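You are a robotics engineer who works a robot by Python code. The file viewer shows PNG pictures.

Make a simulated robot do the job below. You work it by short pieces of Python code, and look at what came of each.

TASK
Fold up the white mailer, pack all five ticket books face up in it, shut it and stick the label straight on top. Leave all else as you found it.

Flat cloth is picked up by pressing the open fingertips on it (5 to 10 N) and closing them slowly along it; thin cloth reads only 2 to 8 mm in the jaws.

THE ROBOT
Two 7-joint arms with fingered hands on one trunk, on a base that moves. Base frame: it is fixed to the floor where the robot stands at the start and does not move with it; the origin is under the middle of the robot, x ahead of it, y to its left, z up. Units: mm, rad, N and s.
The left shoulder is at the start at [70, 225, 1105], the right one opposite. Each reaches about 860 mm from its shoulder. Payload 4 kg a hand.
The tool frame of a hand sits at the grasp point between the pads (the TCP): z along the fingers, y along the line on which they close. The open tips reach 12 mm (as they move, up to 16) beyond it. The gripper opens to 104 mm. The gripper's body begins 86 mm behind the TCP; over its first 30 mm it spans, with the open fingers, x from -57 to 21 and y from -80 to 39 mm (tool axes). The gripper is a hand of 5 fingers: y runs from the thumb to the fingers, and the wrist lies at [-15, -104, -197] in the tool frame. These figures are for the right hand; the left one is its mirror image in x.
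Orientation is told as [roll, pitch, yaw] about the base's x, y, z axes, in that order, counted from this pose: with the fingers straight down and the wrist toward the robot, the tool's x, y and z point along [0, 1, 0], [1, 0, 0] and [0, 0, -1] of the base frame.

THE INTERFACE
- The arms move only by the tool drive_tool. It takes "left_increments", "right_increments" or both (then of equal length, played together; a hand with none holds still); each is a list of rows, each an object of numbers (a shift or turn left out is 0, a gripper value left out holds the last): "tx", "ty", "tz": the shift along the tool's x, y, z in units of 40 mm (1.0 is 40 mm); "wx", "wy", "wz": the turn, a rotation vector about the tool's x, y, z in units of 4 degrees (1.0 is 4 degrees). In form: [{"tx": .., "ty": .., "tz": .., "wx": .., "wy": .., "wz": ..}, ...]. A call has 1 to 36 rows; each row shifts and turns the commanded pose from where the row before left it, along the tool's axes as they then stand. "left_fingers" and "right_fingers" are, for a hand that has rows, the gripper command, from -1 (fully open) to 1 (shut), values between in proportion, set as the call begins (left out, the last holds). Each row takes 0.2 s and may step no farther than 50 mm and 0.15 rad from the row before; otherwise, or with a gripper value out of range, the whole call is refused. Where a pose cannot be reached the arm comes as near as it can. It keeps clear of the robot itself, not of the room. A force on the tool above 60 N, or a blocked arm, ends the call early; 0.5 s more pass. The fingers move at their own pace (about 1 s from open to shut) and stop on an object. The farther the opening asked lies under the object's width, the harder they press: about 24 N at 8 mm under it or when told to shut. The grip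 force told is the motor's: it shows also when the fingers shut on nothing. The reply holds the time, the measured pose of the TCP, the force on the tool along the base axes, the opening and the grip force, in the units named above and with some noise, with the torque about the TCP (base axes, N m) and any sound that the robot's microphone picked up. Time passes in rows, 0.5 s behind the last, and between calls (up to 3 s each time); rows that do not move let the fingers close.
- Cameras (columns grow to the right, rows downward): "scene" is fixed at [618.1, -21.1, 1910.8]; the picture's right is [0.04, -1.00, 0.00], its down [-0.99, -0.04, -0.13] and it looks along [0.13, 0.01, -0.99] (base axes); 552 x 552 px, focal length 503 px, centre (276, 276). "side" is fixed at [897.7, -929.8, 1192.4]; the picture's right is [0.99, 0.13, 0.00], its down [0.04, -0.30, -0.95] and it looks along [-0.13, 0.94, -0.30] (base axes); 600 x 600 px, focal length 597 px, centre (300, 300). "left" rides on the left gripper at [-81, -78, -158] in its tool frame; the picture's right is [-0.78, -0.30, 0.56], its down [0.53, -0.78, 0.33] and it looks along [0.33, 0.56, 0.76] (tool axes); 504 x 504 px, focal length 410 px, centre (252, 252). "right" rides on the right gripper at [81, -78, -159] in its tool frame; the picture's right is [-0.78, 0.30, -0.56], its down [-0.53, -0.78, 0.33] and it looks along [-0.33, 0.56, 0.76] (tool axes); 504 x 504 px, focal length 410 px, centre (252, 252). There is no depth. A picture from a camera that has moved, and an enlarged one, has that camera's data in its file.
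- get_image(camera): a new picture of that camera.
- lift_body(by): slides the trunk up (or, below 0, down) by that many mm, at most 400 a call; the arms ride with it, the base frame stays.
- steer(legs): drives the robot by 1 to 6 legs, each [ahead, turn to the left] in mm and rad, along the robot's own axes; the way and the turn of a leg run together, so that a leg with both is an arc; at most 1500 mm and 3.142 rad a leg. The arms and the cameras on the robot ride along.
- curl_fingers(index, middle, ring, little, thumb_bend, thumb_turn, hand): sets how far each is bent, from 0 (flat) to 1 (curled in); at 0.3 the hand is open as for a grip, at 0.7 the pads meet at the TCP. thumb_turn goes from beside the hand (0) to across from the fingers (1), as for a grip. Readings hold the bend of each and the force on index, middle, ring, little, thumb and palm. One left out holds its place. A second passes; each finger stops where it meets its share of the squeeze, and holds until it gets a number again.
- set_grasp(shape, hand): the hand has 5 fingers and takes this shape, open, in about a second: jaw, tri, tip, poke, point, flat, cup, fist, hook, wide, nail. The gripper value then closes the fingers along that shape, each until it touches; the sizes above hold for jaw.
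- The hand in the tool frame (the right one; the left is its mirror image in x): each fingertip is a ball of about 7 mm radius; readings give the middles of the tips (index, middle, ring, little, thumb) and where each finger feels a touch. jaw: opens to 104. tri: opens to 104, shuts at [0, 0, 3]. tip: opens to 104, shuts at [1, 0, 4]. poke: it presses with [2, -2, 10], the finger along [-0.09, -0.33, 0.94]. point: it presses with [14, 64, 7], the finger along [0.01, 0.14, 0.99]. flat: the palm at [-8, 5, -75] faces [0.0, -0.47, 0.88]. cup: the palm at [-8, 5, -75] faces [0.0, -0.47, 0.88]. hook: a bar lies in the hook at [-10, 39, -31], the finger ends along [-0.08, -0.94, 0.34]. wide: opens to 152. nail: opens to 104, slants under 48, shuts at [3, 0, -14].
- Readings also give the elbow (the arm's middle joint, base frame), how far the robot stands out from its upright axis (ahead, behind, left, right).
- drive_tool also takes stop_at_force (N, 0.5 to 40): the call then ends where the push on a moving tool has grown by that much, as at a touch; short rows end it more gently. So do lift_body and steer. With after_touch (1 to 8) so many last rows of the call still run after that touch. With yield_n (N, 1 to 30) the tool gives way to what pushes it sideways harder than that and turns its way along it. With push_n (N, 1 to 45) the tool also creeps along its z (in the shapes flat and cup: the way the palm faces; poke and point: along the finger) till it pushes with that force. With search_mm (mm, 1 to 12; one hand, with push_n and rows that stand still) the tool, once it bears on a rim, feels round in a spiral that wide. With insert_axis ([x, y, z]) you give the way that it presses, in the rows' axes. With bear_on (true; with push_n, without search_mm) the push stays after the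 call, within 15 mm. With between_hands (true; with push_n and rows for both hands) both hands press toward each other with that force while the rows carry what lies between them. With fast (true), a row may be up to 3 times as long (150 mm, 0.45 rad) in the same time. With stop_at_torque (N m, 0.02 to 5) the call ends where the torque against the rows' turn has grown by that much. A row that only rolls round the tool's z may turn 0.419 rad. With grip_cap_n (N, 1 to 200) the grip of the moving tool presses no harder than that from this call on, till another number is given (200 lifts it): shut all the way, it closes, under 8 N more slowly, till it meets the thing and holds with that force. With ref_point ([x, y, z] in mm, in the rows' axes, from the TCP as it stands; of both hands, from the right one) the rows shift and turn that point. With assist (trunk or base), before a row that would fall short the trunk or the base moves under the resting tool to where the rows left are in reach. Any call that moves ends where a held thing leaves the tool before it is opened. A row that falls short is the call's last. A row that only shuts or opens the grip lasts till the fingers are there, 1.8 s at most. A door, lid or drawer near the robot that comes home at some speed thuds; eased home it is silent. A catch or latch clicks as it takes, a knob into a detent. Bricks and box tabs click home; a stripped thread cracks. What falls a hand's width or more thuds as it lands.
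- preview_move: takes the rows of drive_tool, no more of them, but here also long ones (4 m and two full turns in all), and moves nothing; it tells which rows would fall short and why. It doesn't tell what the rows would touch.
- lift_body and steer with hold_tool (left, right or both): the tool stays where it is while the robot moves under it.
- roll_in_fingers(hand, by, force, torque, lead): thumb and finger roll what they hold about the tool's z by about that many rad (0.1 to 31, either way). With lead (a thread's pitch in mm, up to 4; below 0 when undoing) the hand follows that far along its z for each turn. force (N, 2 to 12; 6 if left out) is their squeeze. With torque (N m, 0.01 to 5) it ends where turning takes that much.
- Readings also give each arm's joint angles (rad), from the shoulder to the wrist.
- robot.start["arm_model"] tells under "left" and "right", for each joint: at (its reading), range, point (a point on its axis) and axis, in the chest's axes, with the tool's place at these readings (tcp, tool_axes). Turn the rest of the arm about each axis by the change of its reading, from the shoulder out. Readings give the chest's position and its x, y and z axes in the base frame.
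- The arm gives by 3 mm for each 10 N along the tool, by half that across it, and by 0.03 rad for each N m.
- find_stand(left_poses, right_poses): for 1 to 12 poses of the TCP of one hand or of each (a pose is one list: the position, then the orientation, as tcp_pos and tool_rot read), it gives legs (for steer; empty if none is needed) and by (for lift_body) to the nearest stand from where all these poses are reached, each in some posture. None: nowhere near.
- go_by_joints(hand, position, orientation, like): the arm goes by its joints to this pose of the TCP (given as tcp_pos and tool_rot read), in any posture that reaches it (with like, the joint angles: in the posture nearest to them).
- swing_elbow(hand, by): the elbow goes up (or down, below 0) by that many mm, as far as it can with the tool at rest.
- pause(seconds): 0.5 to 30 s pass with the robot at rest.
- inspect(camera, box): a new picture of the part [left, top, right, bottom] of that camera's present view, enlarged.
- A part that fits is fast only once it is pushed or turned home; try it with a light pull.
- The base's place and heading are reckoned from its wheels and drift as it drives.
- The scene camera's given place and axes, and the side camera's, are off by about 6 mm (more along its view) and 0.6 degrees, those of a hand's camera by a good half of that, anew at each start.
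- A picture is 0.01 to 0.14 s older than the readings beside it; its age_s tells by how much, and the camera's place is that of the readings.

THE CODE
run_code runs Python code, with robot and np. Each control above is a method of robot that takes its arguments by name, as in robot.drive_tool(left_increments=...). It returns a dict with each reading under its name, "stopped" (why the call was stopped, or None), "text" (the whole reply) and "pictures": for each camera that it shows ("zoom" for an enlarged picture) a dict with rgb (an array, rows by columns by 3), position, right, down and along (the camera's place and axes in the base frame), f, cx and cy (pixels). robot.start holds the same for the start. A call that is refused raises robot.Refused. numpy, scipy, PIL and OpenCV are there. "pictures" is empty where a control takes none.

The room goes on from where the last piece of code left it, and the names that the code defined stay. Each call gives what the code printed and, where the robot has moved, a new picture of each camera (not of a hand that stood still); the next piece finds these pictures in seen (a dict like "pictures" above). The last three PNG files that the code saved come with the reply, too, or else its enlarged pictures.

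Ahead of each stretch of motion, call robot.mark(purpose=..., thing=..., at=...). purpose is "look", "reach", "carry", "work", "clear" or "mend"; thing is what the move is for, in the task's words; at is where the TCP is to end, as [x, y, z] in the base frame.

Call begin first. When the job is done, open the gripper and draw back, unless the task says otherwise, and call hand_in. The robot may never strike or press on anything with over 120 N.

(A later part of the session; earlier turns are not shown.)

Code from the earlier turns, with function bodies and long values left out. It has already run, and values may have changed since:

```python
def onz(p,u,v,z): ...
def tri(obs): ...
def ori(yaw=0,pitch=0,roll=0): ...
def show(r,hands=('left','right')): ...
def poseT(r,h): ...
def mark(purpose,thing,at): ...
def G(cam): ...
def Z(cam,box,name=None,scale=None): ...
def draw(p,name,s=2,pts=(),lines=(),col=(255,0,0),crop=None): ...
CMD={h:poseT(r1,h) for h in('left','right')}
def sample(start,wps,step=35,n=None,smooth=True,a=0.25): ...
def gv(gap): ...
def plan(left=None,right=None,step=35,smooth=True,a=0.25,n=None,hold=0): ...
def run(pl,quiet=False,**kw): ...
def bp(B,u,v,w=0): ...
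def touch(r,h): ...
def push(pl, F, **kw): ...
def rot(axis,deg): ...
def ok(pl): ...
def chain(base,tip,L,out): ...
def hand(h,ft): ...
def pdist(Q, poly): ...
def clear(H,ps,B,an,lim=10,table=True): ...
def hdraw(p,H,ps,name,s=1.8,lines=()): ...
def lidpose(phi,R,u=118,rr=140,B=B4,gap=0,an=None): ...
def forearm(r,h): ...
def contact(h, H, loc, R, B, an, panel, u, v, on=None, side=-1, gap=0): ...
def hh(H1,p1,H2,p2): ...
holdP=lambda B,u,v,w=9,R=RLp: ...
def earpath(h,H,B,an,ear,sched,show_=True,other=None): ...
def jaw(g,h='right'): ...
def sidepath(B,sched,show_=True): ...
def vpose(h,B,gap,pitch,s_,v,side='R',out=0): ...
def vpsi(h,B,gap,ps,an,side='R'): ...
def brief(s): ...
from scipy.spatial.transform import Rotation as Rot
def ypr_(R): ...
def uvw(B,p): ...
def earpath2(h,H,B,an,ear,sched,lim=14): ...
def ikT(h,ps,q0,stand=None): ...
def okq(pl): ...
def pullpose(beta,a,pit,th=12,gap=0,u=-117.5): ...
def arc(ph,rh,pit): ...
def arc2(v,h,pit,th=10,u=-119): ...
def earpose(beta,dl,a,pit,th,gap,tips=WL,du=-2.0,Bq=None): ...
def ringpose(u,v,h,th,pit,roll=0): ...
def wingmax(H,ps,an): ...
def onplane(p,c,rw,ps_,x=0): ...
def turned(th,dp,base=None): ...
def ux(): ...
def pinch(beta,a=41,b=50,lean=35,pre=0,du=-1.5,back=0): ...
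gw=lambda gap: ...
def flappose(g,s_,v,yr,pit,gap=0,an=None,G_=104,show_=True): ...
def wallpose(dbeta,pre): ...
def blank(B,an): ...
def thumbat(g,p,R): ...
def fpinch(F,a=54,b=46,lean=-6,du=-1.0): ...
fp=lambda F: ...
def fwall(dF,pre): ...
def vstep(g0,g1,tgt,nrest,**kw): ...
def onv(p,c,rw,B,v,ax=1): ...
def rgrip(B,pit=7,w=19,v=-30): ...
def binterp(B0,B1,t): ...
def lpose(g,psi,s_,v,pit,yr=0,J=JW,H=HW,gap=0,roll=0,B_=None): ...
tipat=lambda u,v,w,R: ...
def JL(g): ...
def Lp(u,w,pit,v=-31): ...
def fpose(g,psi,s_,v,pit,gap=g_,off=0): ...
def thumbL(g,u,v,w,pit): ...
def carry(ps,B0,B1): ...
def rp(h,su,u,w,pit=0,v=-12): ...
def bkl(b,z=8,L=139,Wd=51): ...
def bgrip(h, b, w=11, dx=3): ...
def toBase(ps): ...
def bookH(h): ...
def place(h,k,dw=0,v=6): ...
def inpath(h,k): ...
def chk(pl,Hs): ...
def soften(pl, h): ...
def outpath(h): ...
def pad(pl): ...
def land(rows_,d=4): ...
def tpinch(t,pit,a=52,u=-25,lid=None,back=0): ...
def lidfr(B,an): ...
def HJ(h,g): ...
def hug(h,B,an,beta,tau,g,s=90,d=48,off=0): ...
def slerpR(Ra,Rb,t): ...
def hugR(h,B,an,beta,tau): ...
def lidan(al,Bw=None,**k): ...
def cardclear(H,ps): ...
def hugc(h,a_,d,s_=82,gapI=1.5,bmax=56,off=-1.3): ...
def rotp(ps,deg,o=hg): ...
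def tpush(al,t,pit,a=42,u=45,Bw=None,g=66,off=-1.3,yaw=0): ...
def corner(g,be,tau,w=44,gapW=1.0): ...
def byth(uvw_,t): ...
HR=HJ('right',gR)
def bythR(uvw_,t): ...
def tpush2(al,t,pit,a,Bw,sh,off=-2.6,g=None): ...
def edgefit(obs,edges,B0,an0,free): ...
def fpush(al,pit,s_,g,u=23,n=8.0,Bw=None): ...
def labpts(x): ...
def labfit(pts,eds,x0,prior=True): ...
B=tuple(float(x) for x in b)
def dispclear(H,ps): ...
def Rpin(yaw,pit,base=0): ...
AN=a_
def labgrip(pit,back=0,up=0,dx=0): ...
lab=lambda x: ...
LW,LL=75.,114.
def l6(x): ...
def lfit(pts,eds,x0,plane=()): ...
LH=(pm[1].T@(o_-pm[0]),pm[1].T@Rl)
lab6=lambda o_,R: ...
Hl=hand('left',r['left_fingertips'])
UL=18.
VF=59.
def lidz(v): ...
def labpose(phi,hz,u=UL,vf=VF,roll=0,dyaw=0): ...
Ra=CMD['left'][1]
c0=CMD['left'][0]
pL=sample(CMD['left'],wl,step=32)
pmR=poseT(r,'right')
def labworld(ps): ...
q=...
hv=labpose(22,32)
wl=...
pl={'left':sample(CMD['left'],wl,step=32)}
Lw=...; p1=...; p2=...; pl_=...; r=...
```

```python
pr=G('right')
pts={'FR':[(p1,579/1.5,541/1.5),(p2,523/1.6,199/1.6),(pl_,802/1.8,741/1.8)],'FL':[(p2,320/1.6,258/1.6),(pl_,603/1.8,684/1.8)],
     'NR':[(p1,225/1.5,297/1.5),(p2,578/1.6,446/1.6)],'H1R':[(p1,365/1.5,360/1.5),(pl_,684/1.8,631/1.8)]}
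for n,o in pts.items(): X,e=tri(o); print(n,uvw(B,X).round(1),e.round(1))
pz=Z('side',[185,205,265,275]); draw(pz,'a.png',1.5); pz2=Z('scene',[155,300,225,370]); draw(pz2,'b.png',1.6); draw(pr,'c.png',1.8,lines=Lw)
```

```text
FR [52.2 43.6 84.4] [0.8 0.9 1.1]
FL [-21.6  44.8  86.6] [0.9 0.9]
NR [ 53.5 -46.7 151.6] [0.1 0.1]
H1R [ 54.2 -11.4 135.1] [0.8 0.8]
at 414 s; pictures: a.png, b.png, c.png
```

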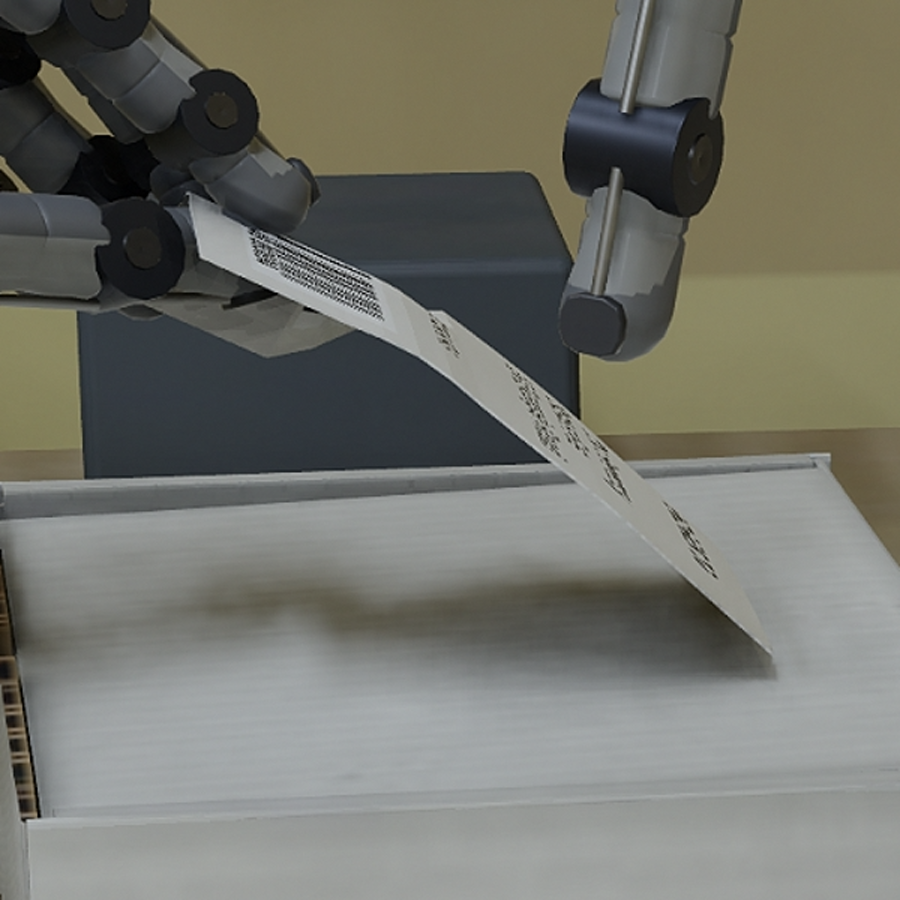

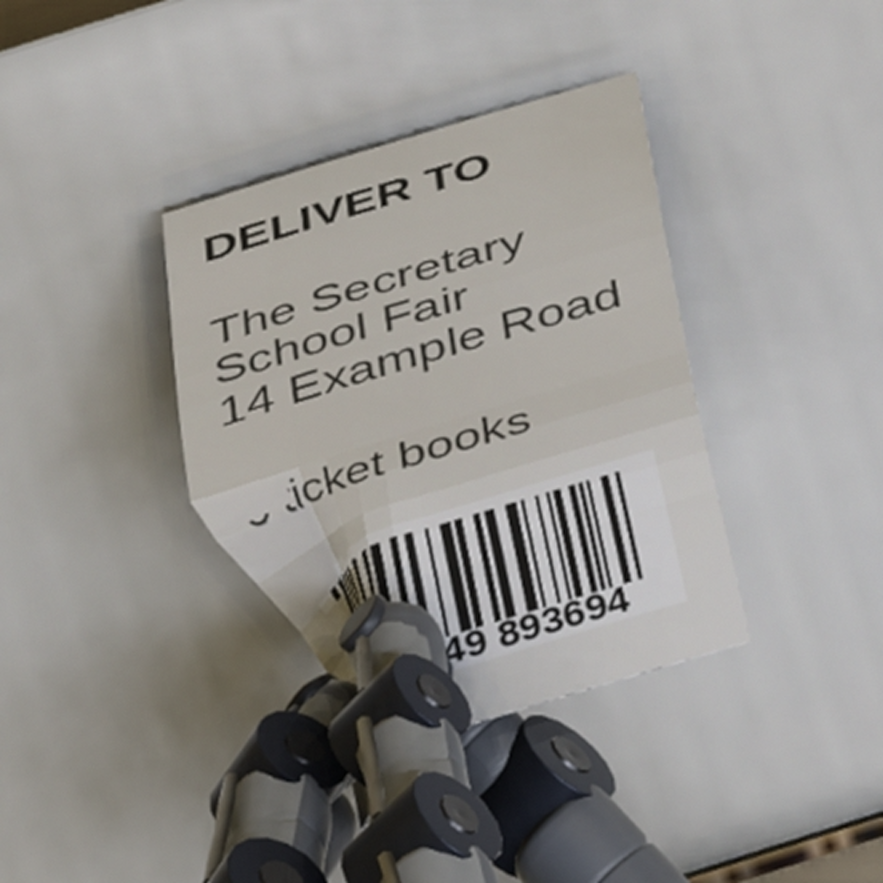

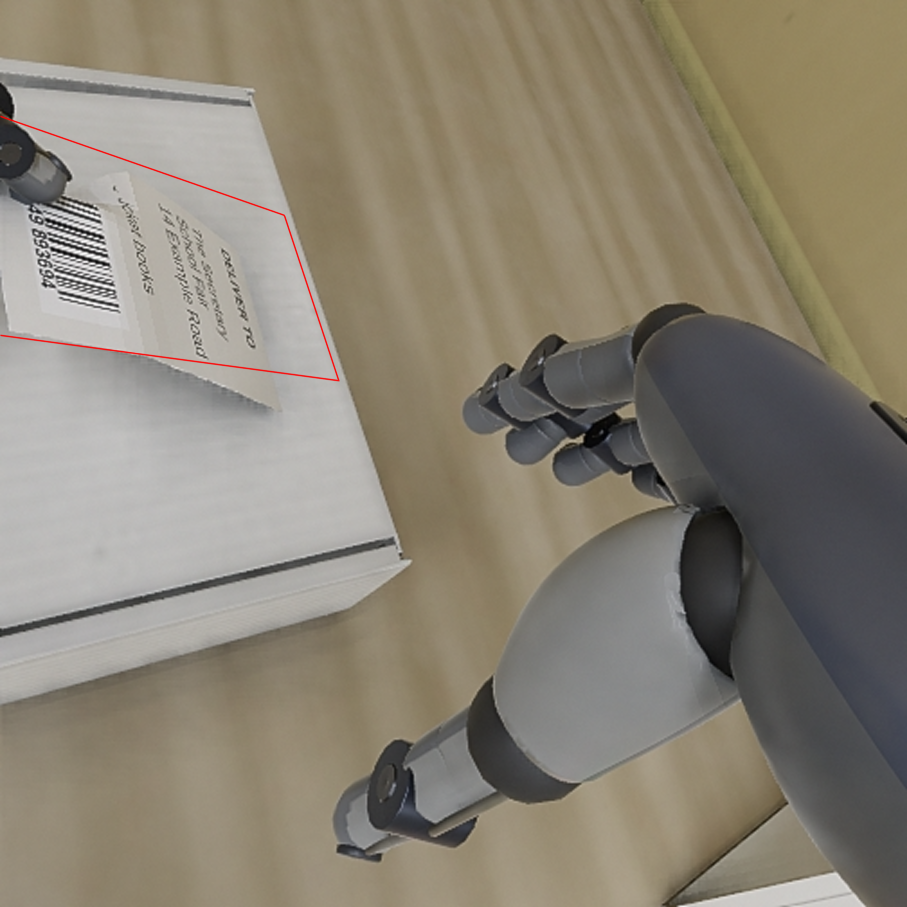

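```python
pm=poseT(r,'left'); eL=CMD['left'][0]-pm[0]
Rl=Rot.from_euler('ZXY',[B[2]+0.2,-25,1.7],degrees=True).as_matrix(); H1=bp(B,16.3,-11.4,136.2)
LH1=(pm[1].T@(H1-pm[0]),pm[1].T@Rl)
def h1pose(v,w,phi,u=17.5):
    R=Rot.from_euler('ZXY',[B[2],-phi,0],degrees=True).as_matrix()@LH1[1].T; return (bp(B,u,v,w)-R@LH1[0]+eL*0.5,R)
wl=[h1pose(-5,132,18),h1pose(-3.6,125,15.5),h1pose(-8.5,117,15),h1pose(-12.5,109.5,15)]
Hl=hand('left',r['left_fingertips']); HR0=HJ('right',0); NP=np.array([-2.5,7.5,13.])
Rw=ori(48,-5)
def nail(u,v,dz=0,R=None): R=Rw if R is None else R; return (bp(B,u,v,lidz(v)+0.5+dz)-R@NP,R)
wr=[(nail(60,50,62)[0],slerpR(CMD['right'][1],Rw,0.7)),nail(18,43,26)]
pl=plan(left=wl,right=wr,n=12)
for pL,pR in zip(pl['left'],pl['right']): print(uvw(B,pL[0]).round(),[c[:3] for c in clear(Hl,pL,B,AN,30) if c[1][0]!='e'][:2],uvw(B,pR[0]).round(),[c[:3] for c in clear(HR,pR,B,AN,30) if c[1][0]!='e'][:1],hh(Hl,pL,HR,pR),hh(Hl,pL,HR0,pR))
print(hh(Hl,h1pose(-3.8,109.5,15),HR0,nail(18,40,0)), clear(Hl,h1pose(-3.8,109.5,15),B,AN,30)[:3])
ok(pl)
```

```text
[  3. -39. 149.] [] [140.  40. 171.] [] (124, 'I3', 'I3') (126, 'cam', 'cam')
[  3. -38. 149.] [] [129.  41. 171.] [] (117, 'I3', 'I3') (121, 'I3', 'I2')
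[  3. -37. 148.] [] [115.  42. 169.] [] (109, 'I3', 'I3') (110, 'I3', 'I3')
[  3. -36. 146.] [] [101.  42. 166.] [] (103, 'I3', 'I3') (99, 'I3', 'I3')
[  3. -35. 144.] [] [ 88.  43. 163.] [] (98, 'I3', 'I3') (89, 'I3', 'I3')
[  3. -35. 142.] [] [ 76.  43. 160.] [] (95, 'I3', 'I3') (81, 'I3', 'I3')
[  3. -34. 138.] [] [ 64.  44. 156.] [] (88, 'T2', 'T3') (74, 'I3', 'I3')
[  3. -34. 133.] [] [ 52.  44. 150.] [] (79, 'T2', 'T3') (67, 'I3', 'I3')
[  3. -36. 128.] [(27.7, 'F', 'L3'), (28.1, 'lid', 'L3')] [ 42.  42. 142.] [] (69, 'I3', 'T3') (63, 'I3', 'T3')
[  3. -39. 123.] [(21.6, 'F', 'L3'), (23.0, 'lid', 'L3')] [ 32.  40. 132.] [] (60, 'I3', 'T3') (58, 'I3', 'T3')
[  3. -41. 120.] [(17.2, 'F', 'L3'), (19.2, 'lid', 'L3')] [ 25.  38. 124.] [(29.4, 'B', 'M3')] (53, 'I3', 'T3') (53, 'I3', 'T2')
[  3. -43. 117.] [(14.8, 'F', 'L3'), (17.0, 'lid', 'L3')] [ 21.  37. 119.] [(24.5, 'B', 'M3')] (50, 'I3', 'T3') (51, 'I3', 'T2')
(36, 'I3', 'T2') [(16.8, 'lid', 'L3', [-28, 292, -24]), (17.2, 'F', 'T1', [38, -185, -6]), (20.6, 'tuck', 'L3', [-28, 281, 14])]
12 rows ok
at 414 s; pictures: scene, side
```

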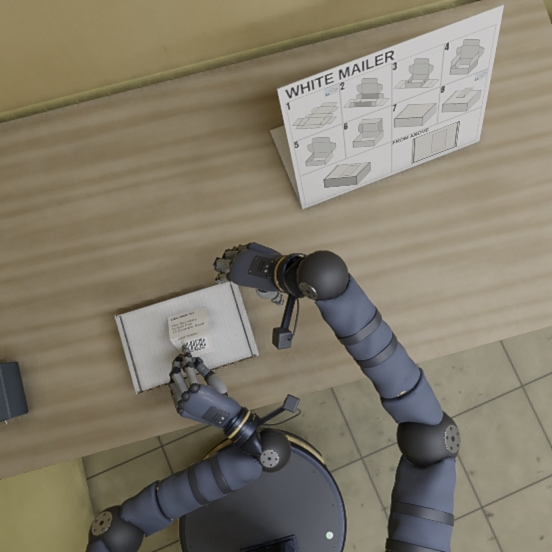

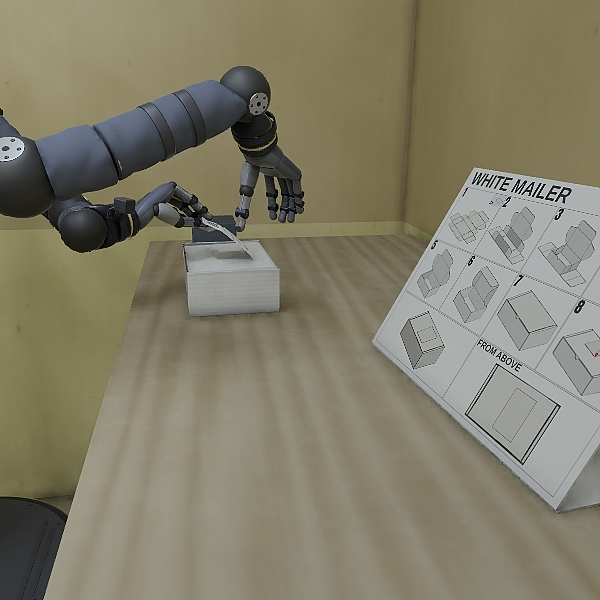

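```python
gR=8; HR0=HJ('right',gR); NP=np.array([-2.5,11.,13.])
wr=[(nail(60,50,64)[0],slerpR(CMD['right'][1],Rw,0.7)),nail(20,45,28)]
pl=plan(left=wl,right=wr,n=12)
if ok(pl):
    mark('carry','label onto the lid of the white mailer',wl[-1][0])
    r=run(pl,right_fingers=gv(gR)); touch(r,'left'); touch(r,'right')
    tgt=[np.array([bp(B,17.5+su*37.5,1+sv*57,lidz(1+sv*57)) for su,sv in[(1,-1),(1,1),(-1,1),(-1,-1),(1,-1)]])]
    p1=Z('side',[185,205,275,285]); draw(p1,'a.png',1.5,lines=tgt)
    pl_=G('left'); draw(pl_,'b.png',1.8,lines=tgt); pr=G('right'); draw(pr,'c.png',1.8,lines=tgt)
```

```text
12 rows ok
L t=417.0 p[ 44.4 138.6 115.2] ypr[ 81.5  50.9 -59.9] F[-1.7  0.4 -0.3] gap 0.0 ff[3.3, 1.1, 0.0, 0.0, 5.1, 0.0] q[0.72, -0.12, -1.44, 1.26, -1.08, -2.0, 2.14] elb[-148.4 -135.5  123.9]
R t=417.0 p[ 64.3 219.  121.5] ypr[48.  -4.9  0.2] F[ 0.  -0.9  0.7] gap 7.2 ff[0.1, 0.0, 0.0, 0.0, 0.0, 0.0] q[1.14, 0.32, -0.95, 1.28, 1.08, -1.31, -0.09] elb[332.4 -64.7 246.7]
  > left joints allow a turn about the tool's z of: [4.363, -0.175]
  > right joints allow a turn about the tool's z of: [2.269, -1.047]
   off [-1.1  1.1 -2.2] [-0.3 -0.1  0.1]
   off [-0.2  1.8 -0.1] [-0.   0.2 -0. ]
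  touch [[3.8, -4.4, 0.4], [-2.2, -5.6, -0.8], None, None, [0.4, 4.5, 0.9]] tips [[-7.1, 2.5, 4.1], [11.0, 2.6, 4.0], [27.7, -1.4, -0.6], [42.8, 1.9, -12.0], [-0.5, -5.5, 2.0]]
  touch [None, None, None, None, None] tips [[5.5, 11.8, 4.2], [-11.2, 11.4, 4.5], [-27.7, 12.2, 0.1], [-42.3, 13.7, -12.1], [-0.2, -11.9, 2.6]]
at 417 s; pictures: scene, right, left, side, a.png, b.png, c.png
```

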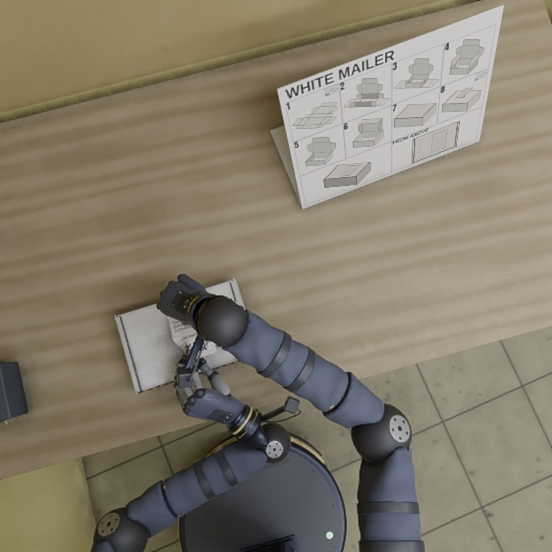

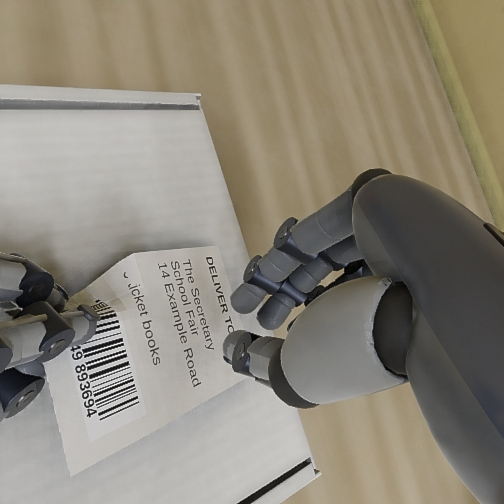

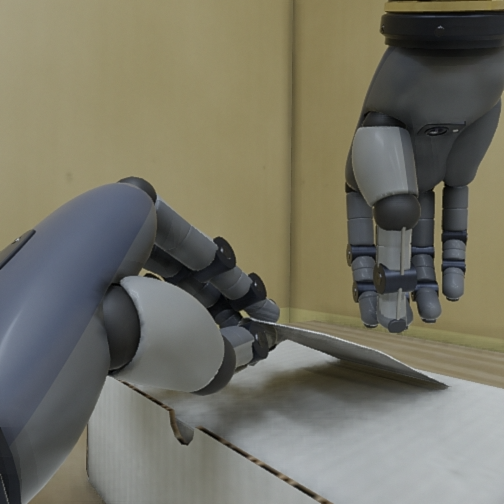

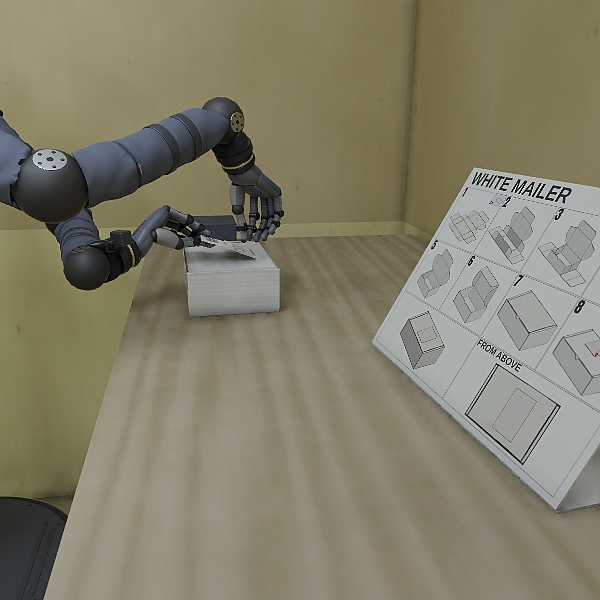

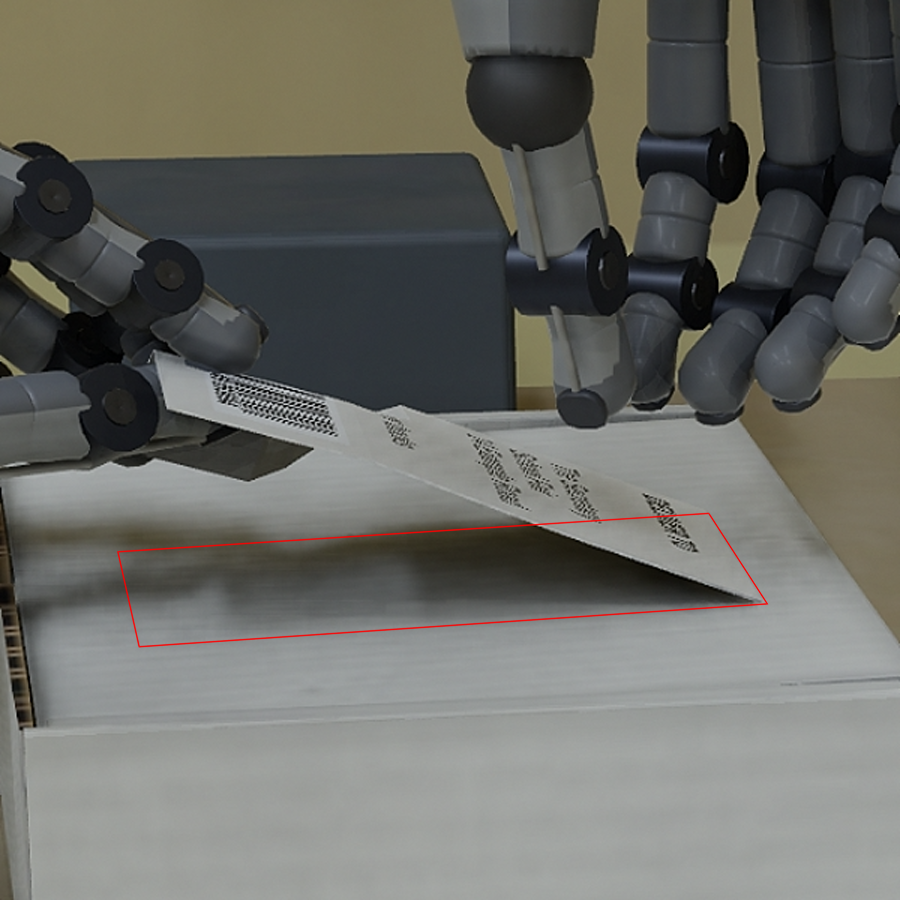

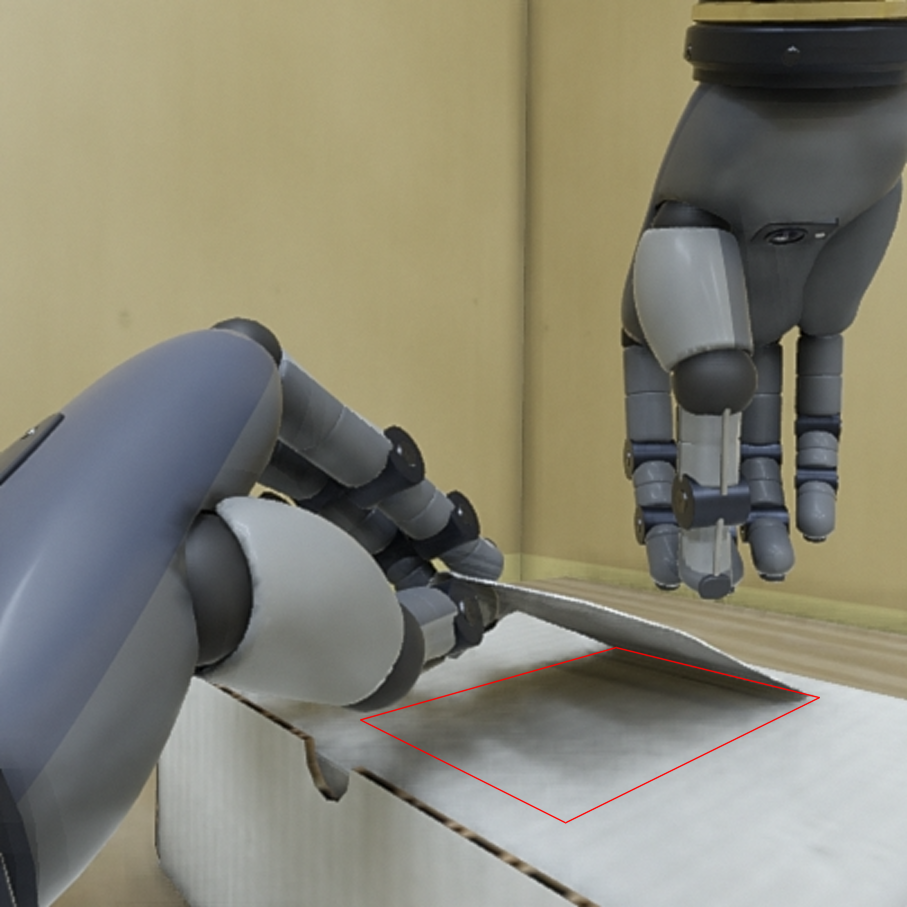

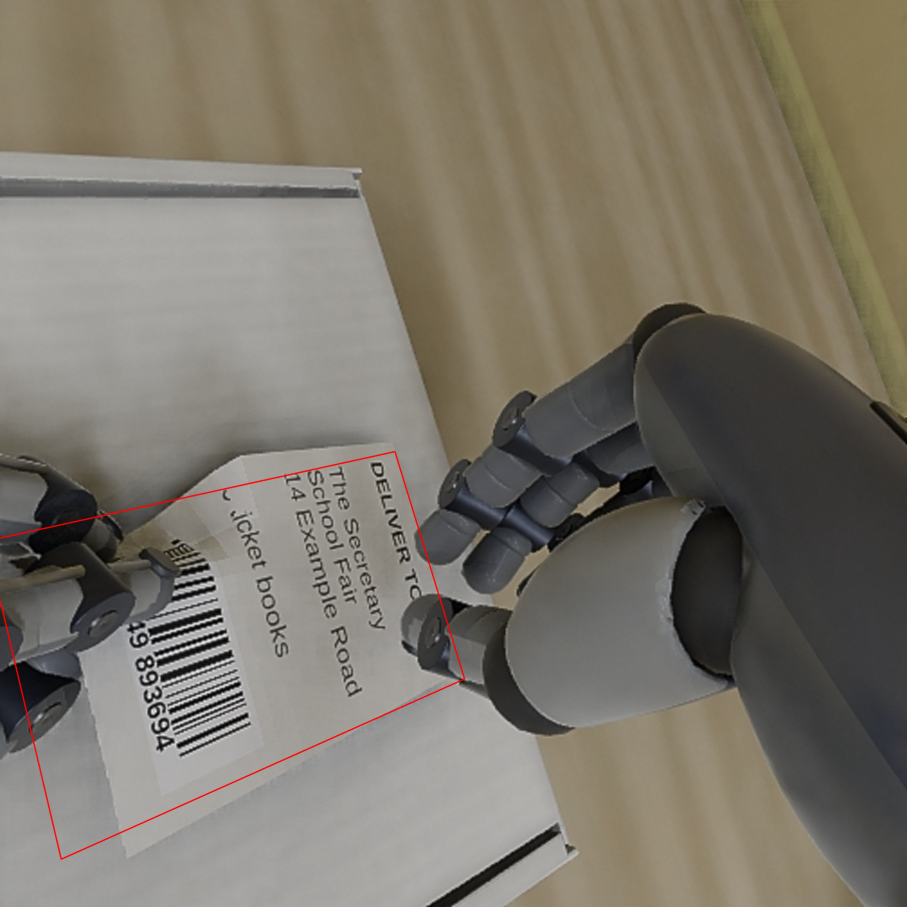

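```python
pts={'FR':[(p1,764/1.5,602/1.5),(pl_,808/1.8,695/1.8)],'NR':[(p1,166/1.5,407/1.5),(pr,127/1.8,858/1.8)],'H1L':[(p1,403/1.5,405/1.5),(pr,243/1.8,455/1.8)]}
for n,o in pts.items(): X,e=tri(o); print(n,uvw(B,X).round(1),e.round(1))
print('FL',uvw(B,onz(pr,391/1.8,443/1.8,80)).round(1),'FR',uvw(B,onz(pr,460/1.8,674/1.8,80)).round(1), 'far edge pt',uvw(B,onz(pr,419/1.8,535/1.8,80)).round(1))
print('lid corners',uvw(B,onz(pr,359/1.8,198/1.8,80)).round(1),uvw(B,onz(pr,556/1.8,826/1.8,80)).round(1),'lid left edge',uvw(B,onz(pr,0,196/1.8,78)).round(1))
X,e=tri([(p1,248/1.5,481/1.5),(pl_,490/1.8,630/1.8)]); print('bent corner',uvw(B,X).round(1),e)
pz=Z('right',[30,220,290,490]); draw(pz,'a.png',1.7)
```

```text
FR [51.7 57.9 79.3] [0.2 0.2]
NR [ 51.1 -48.5 119.4] [0.7 0.7]
H1L [-23.5   0.  102.6] [0.6 0.6]
FL [-23.   57.2  80. ] FR [52.9 56.6 80. ] far edge pt [ 8.  57.2 80. ]
lid corners [-110.6   74.    80. ] [108.2  74.   80. ] lid left edge [-110.2  -35.3   78. ]
bent corner [  7.2 -32.2  99.3] [3.8 3.8]
at 417 s; pictures: a.png
```

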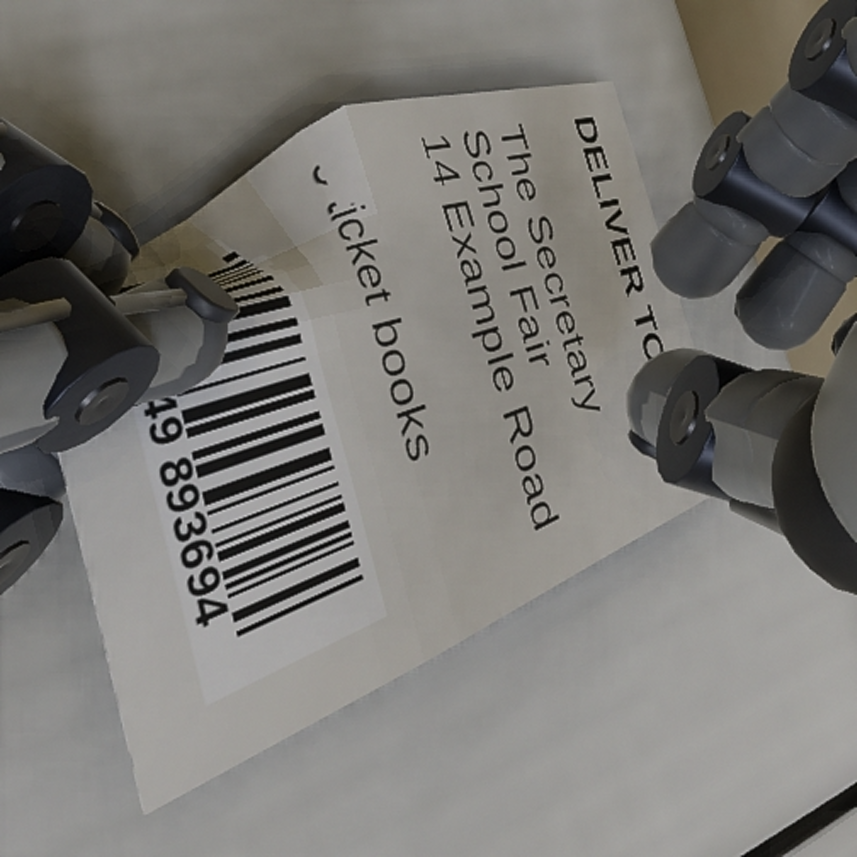

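```python
eR=CMD['right'][0]-poseT(r,'right')[0]; cL=CMD['left']; dv=bp((0,0,B[2]),0,1,0)
pR=[(nail(u,v,dz)[0]+eR*[0.7,0.7,0],Rw) for u,v,dz in[(18,46.5,22),(15,47,14),(13.5,46.5,9),(13,45.7,5.5),(13,45,3),(13,44.6,1.2)]]
pL=[(cL[0]+dv*d+[0,0,z_],cL[1]) for d,z_ in[(0,0),(0.3,0.3),(1.5,0.6),(3.8,1),(6.5,1.3),(8.5,1.5)]]
pl={'left':pL,'right':pR}
if ok(pl):
    mark('work','far end of the label (tack it to the lid)',pR[-1][0])
    r=run(pl)
    r=push({'right':[CMD['right']]*5},7,bear_on=True); show(r,('left',)); touch(r,'right'); touch(r,'left')
    p1=Z('side',[185,205,275,285]); draw(p1,'a.png',1.5,lines=tgt)
    pz=Z('left',[200,250,470,440]); draw(pz,'b.png',1.7); pr=G('right'); draw(pr,'c.png',1.8,lines=tgt)
```

```text
6 rows ok
L t=418.6 p[ 44.5 146.2 117.1] ypr[ 81.5  50.9 -59.9] F[-0.3  0.4  1. ] gap 0.0 ff[3.1, 1.1, 0.0, 0.1, 5.2, 0.0] q[0.73, -0.13, -1.43, 1.23, -1.08, -1.98, 2.14] elb[-146.6 -131.5  127.9]
R t=418.6 p[ 57.1 217.5  93.7] ypr[48.  -4.9  0.2] F[ 0.1  0.3 -0.1] gap 7.1 ff[0.1, 0.0, 0.0, 0.0, 0.0, 0.0] q[1.1, 0.31, -0.97, 1.27, 1.05, -1.26, -0.09] elb[329.9 -65.9 232.8]
  > left joints allow a turn about the tool's z of: [4.363, -0.175]
  > right joints allow a turn about the tool's z of: [2.269, -1.047]
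   off [-0.6  0.2 -1.8] [-0.3 -0.1  0.1]
   off [-0.6  2.2 -1. ] [-0.   0.2 -0. ]
R t=420.1 p[ 57.8 217.1  91.3] ypr[47.9 -4.8 -0.1] F[ 0.2 -0.1  8.3] gap 6.5 ff[3.7, 3.6, 0.0, 0.0, 0.1, 0.0] q[1.1, 0.31, -0.97, 1.27, 1.04, -1.25, -0.1] elb[328.6 -66.4 234.3]
  > right joints allow a turn about the tool's z of: [2.269, -0.873]
   off [ 0.2  1.8 -3.4] [ 0.2  0.1 -0. ]
L t=420.1 p[ 45.2 144.7 117.7] ypr[ 81.5  50.9 -59.9] F[-0.4  1.2 -0.9] gap 0.0 ff[3.3, 0.9, 0.2, 0.1, 5.3, 0.0] q[0.73, -0.13, -1.43, 1.23, -1.08, -1.98, 2.14] elb[-146.6 -131.5  127.9]
  > right joints allow a turn about the tool's z of: [2.269, -0.873]
  touch [[0.1, 1.4, 8.4], [1.9, -3.0, 7.9], None, None, None] tips [[6.3, 9.7, 4.1], [-11.2, 11.4, 4.5], [-27.7, 12.2, 0.1], [-42.3, 13.7, -12.1], [-0.2, -11.9, 2.6]]
  touch [[2.6, -5.5, -0.4], [-2.3, -6.2, -1.3], None, None, [0.2, 3.3, 0.8]] tips [[-5.7, 3.5, 2.7], [11.0, 3.3, 3.9], [27.7, -1.4, -0.6], [42.8, 1.9, -12.0], [-0.5, -5.5, 2.0]]
at 420 s; pictures: scene, right, left, side, a.png, b.png, c.png
```

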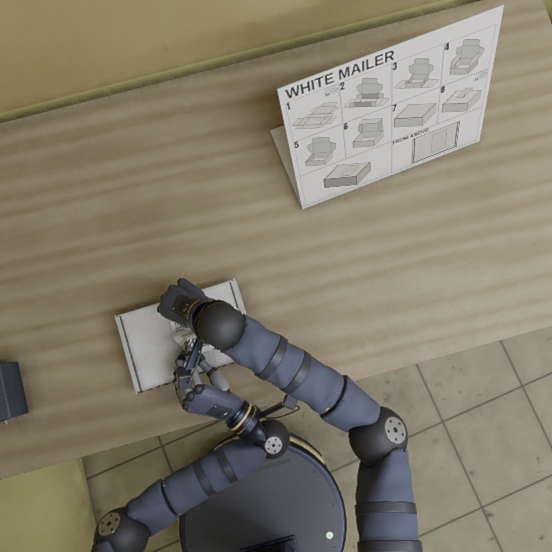

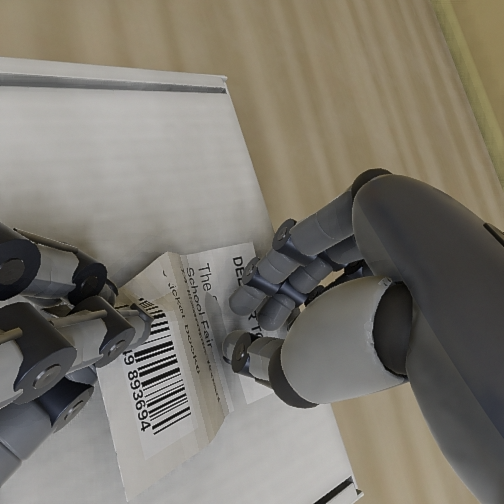

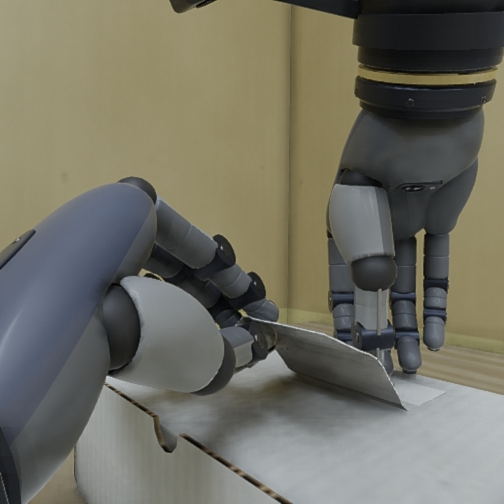

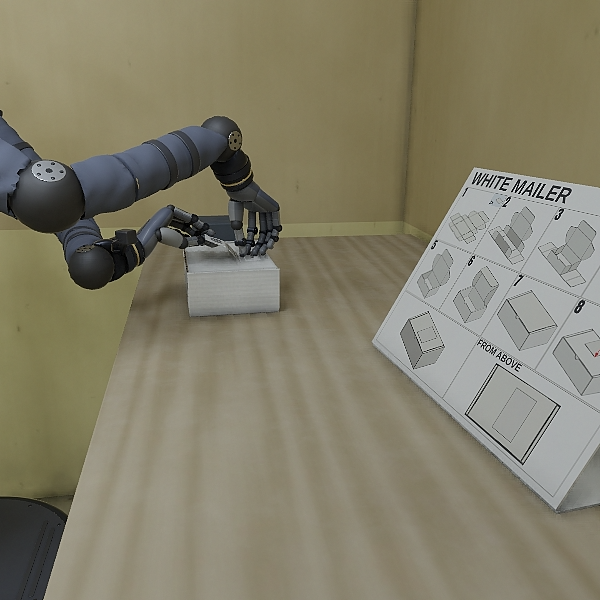

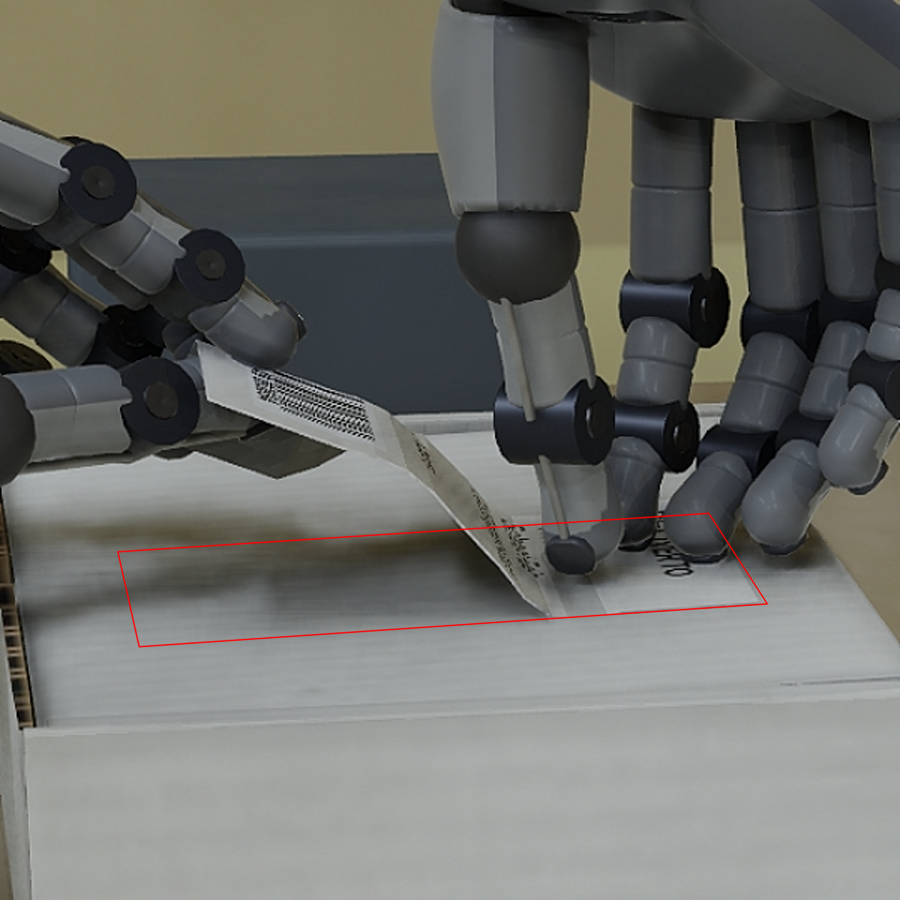

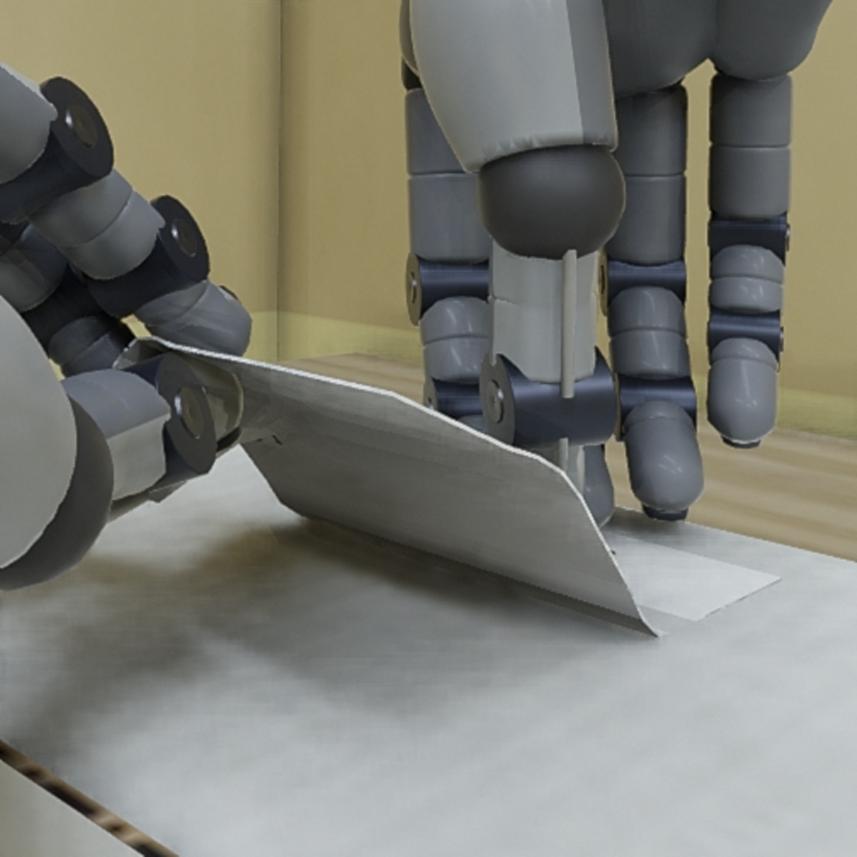

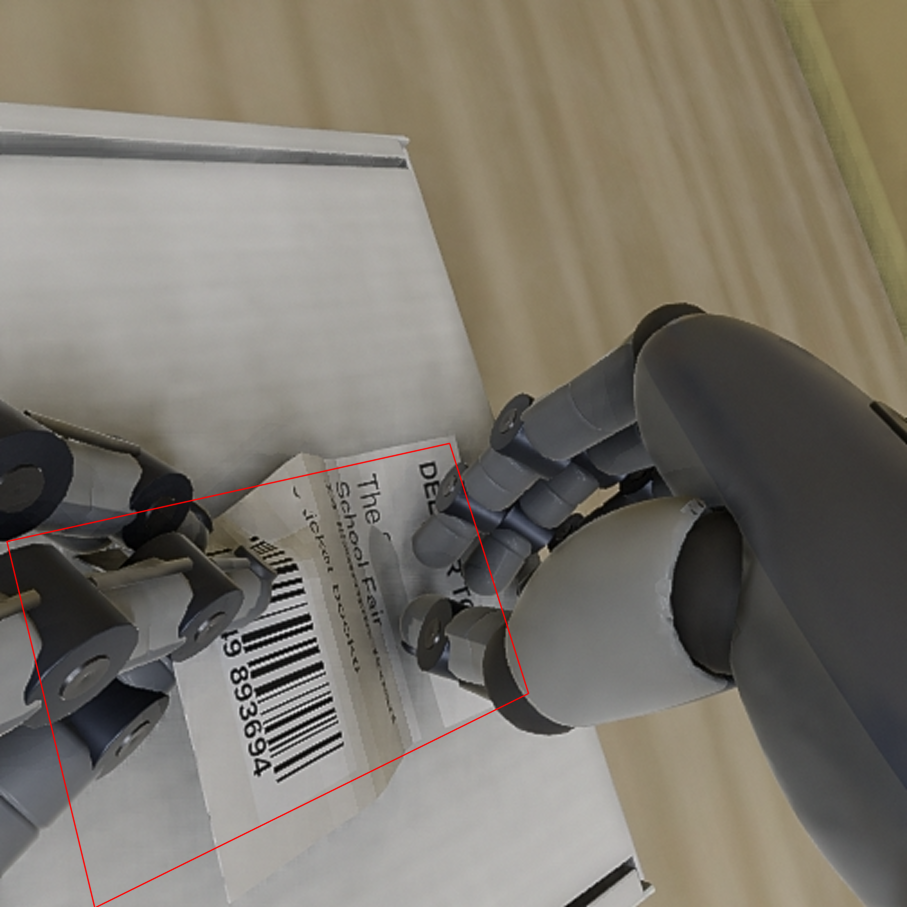

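```python
cL=CMD['left']; yv=cL[1][:,1]
pl={'left':[(cL[0]+yv*d,cL[1]) for d in(7,13,15,15)]}
if ok(pl):
    mark('clear','label (left fingers let go)',pl['left'][-1][0])
    r=run(pl,left_fingers=gv(28)); show(r,('right',)); touch(r,'left')
    p1=Z('side',[185,205,275,285]); draw(p1,'a.png',1.5,lines=tgt)
    pz=Z('left',[200,250,470,440]); draw(pz,'b.png',1.7); pr=G('right'); draw(pr,'c.png',1.8,lines=tgt)
```

```text
4 rows ok
L t=421.4 p[ 32.6 148.7 130.2] ypr[ 81.8  51.  -59.9] F[-5.8 -0.   0.4] gap 32.5 ff[0.1, 0.1, 0.0, 0.0, 0.6, 0.0] q[0.74, -0.09, -1.42, 1.3, -1.08, -1.98, 2.1] elb[-159. -131.  130.]
  > left joints allow a turn about the tool's z of: [4.538, -0.349]
   off [-3.2  1.5 -0.3] [-0.2  0.   0.3]
R t=421.4 p[ 57.6 217.   91.6] ypr[47.9 -4.8 -0.1] F[0.8 0.5 7.5] gap 6.5 ff[4.8, 2.1, 0.1, 0.1, 0.1, 0.1] q[1.1, 0.31, -0.97, 1.27, 1.04, -1.26, -0.1] elb[328.6 -66.4 234.3]
  > left joints allow a turn about the tool's z of: [4.538, -0.349]
  touch [None, None, None, None, [-3.6, 3.0, 3.6]] tips [[-6.6, 21.4, 3.7], [11.4, 21.2, 4.4], [26.4, 20.9, 0.8], [43.0, 22.3, -12.0], [2.5, -26.8, 1.6]]
at 422 s; pictures: scene, left, side, a.png, b.png, c.png
```

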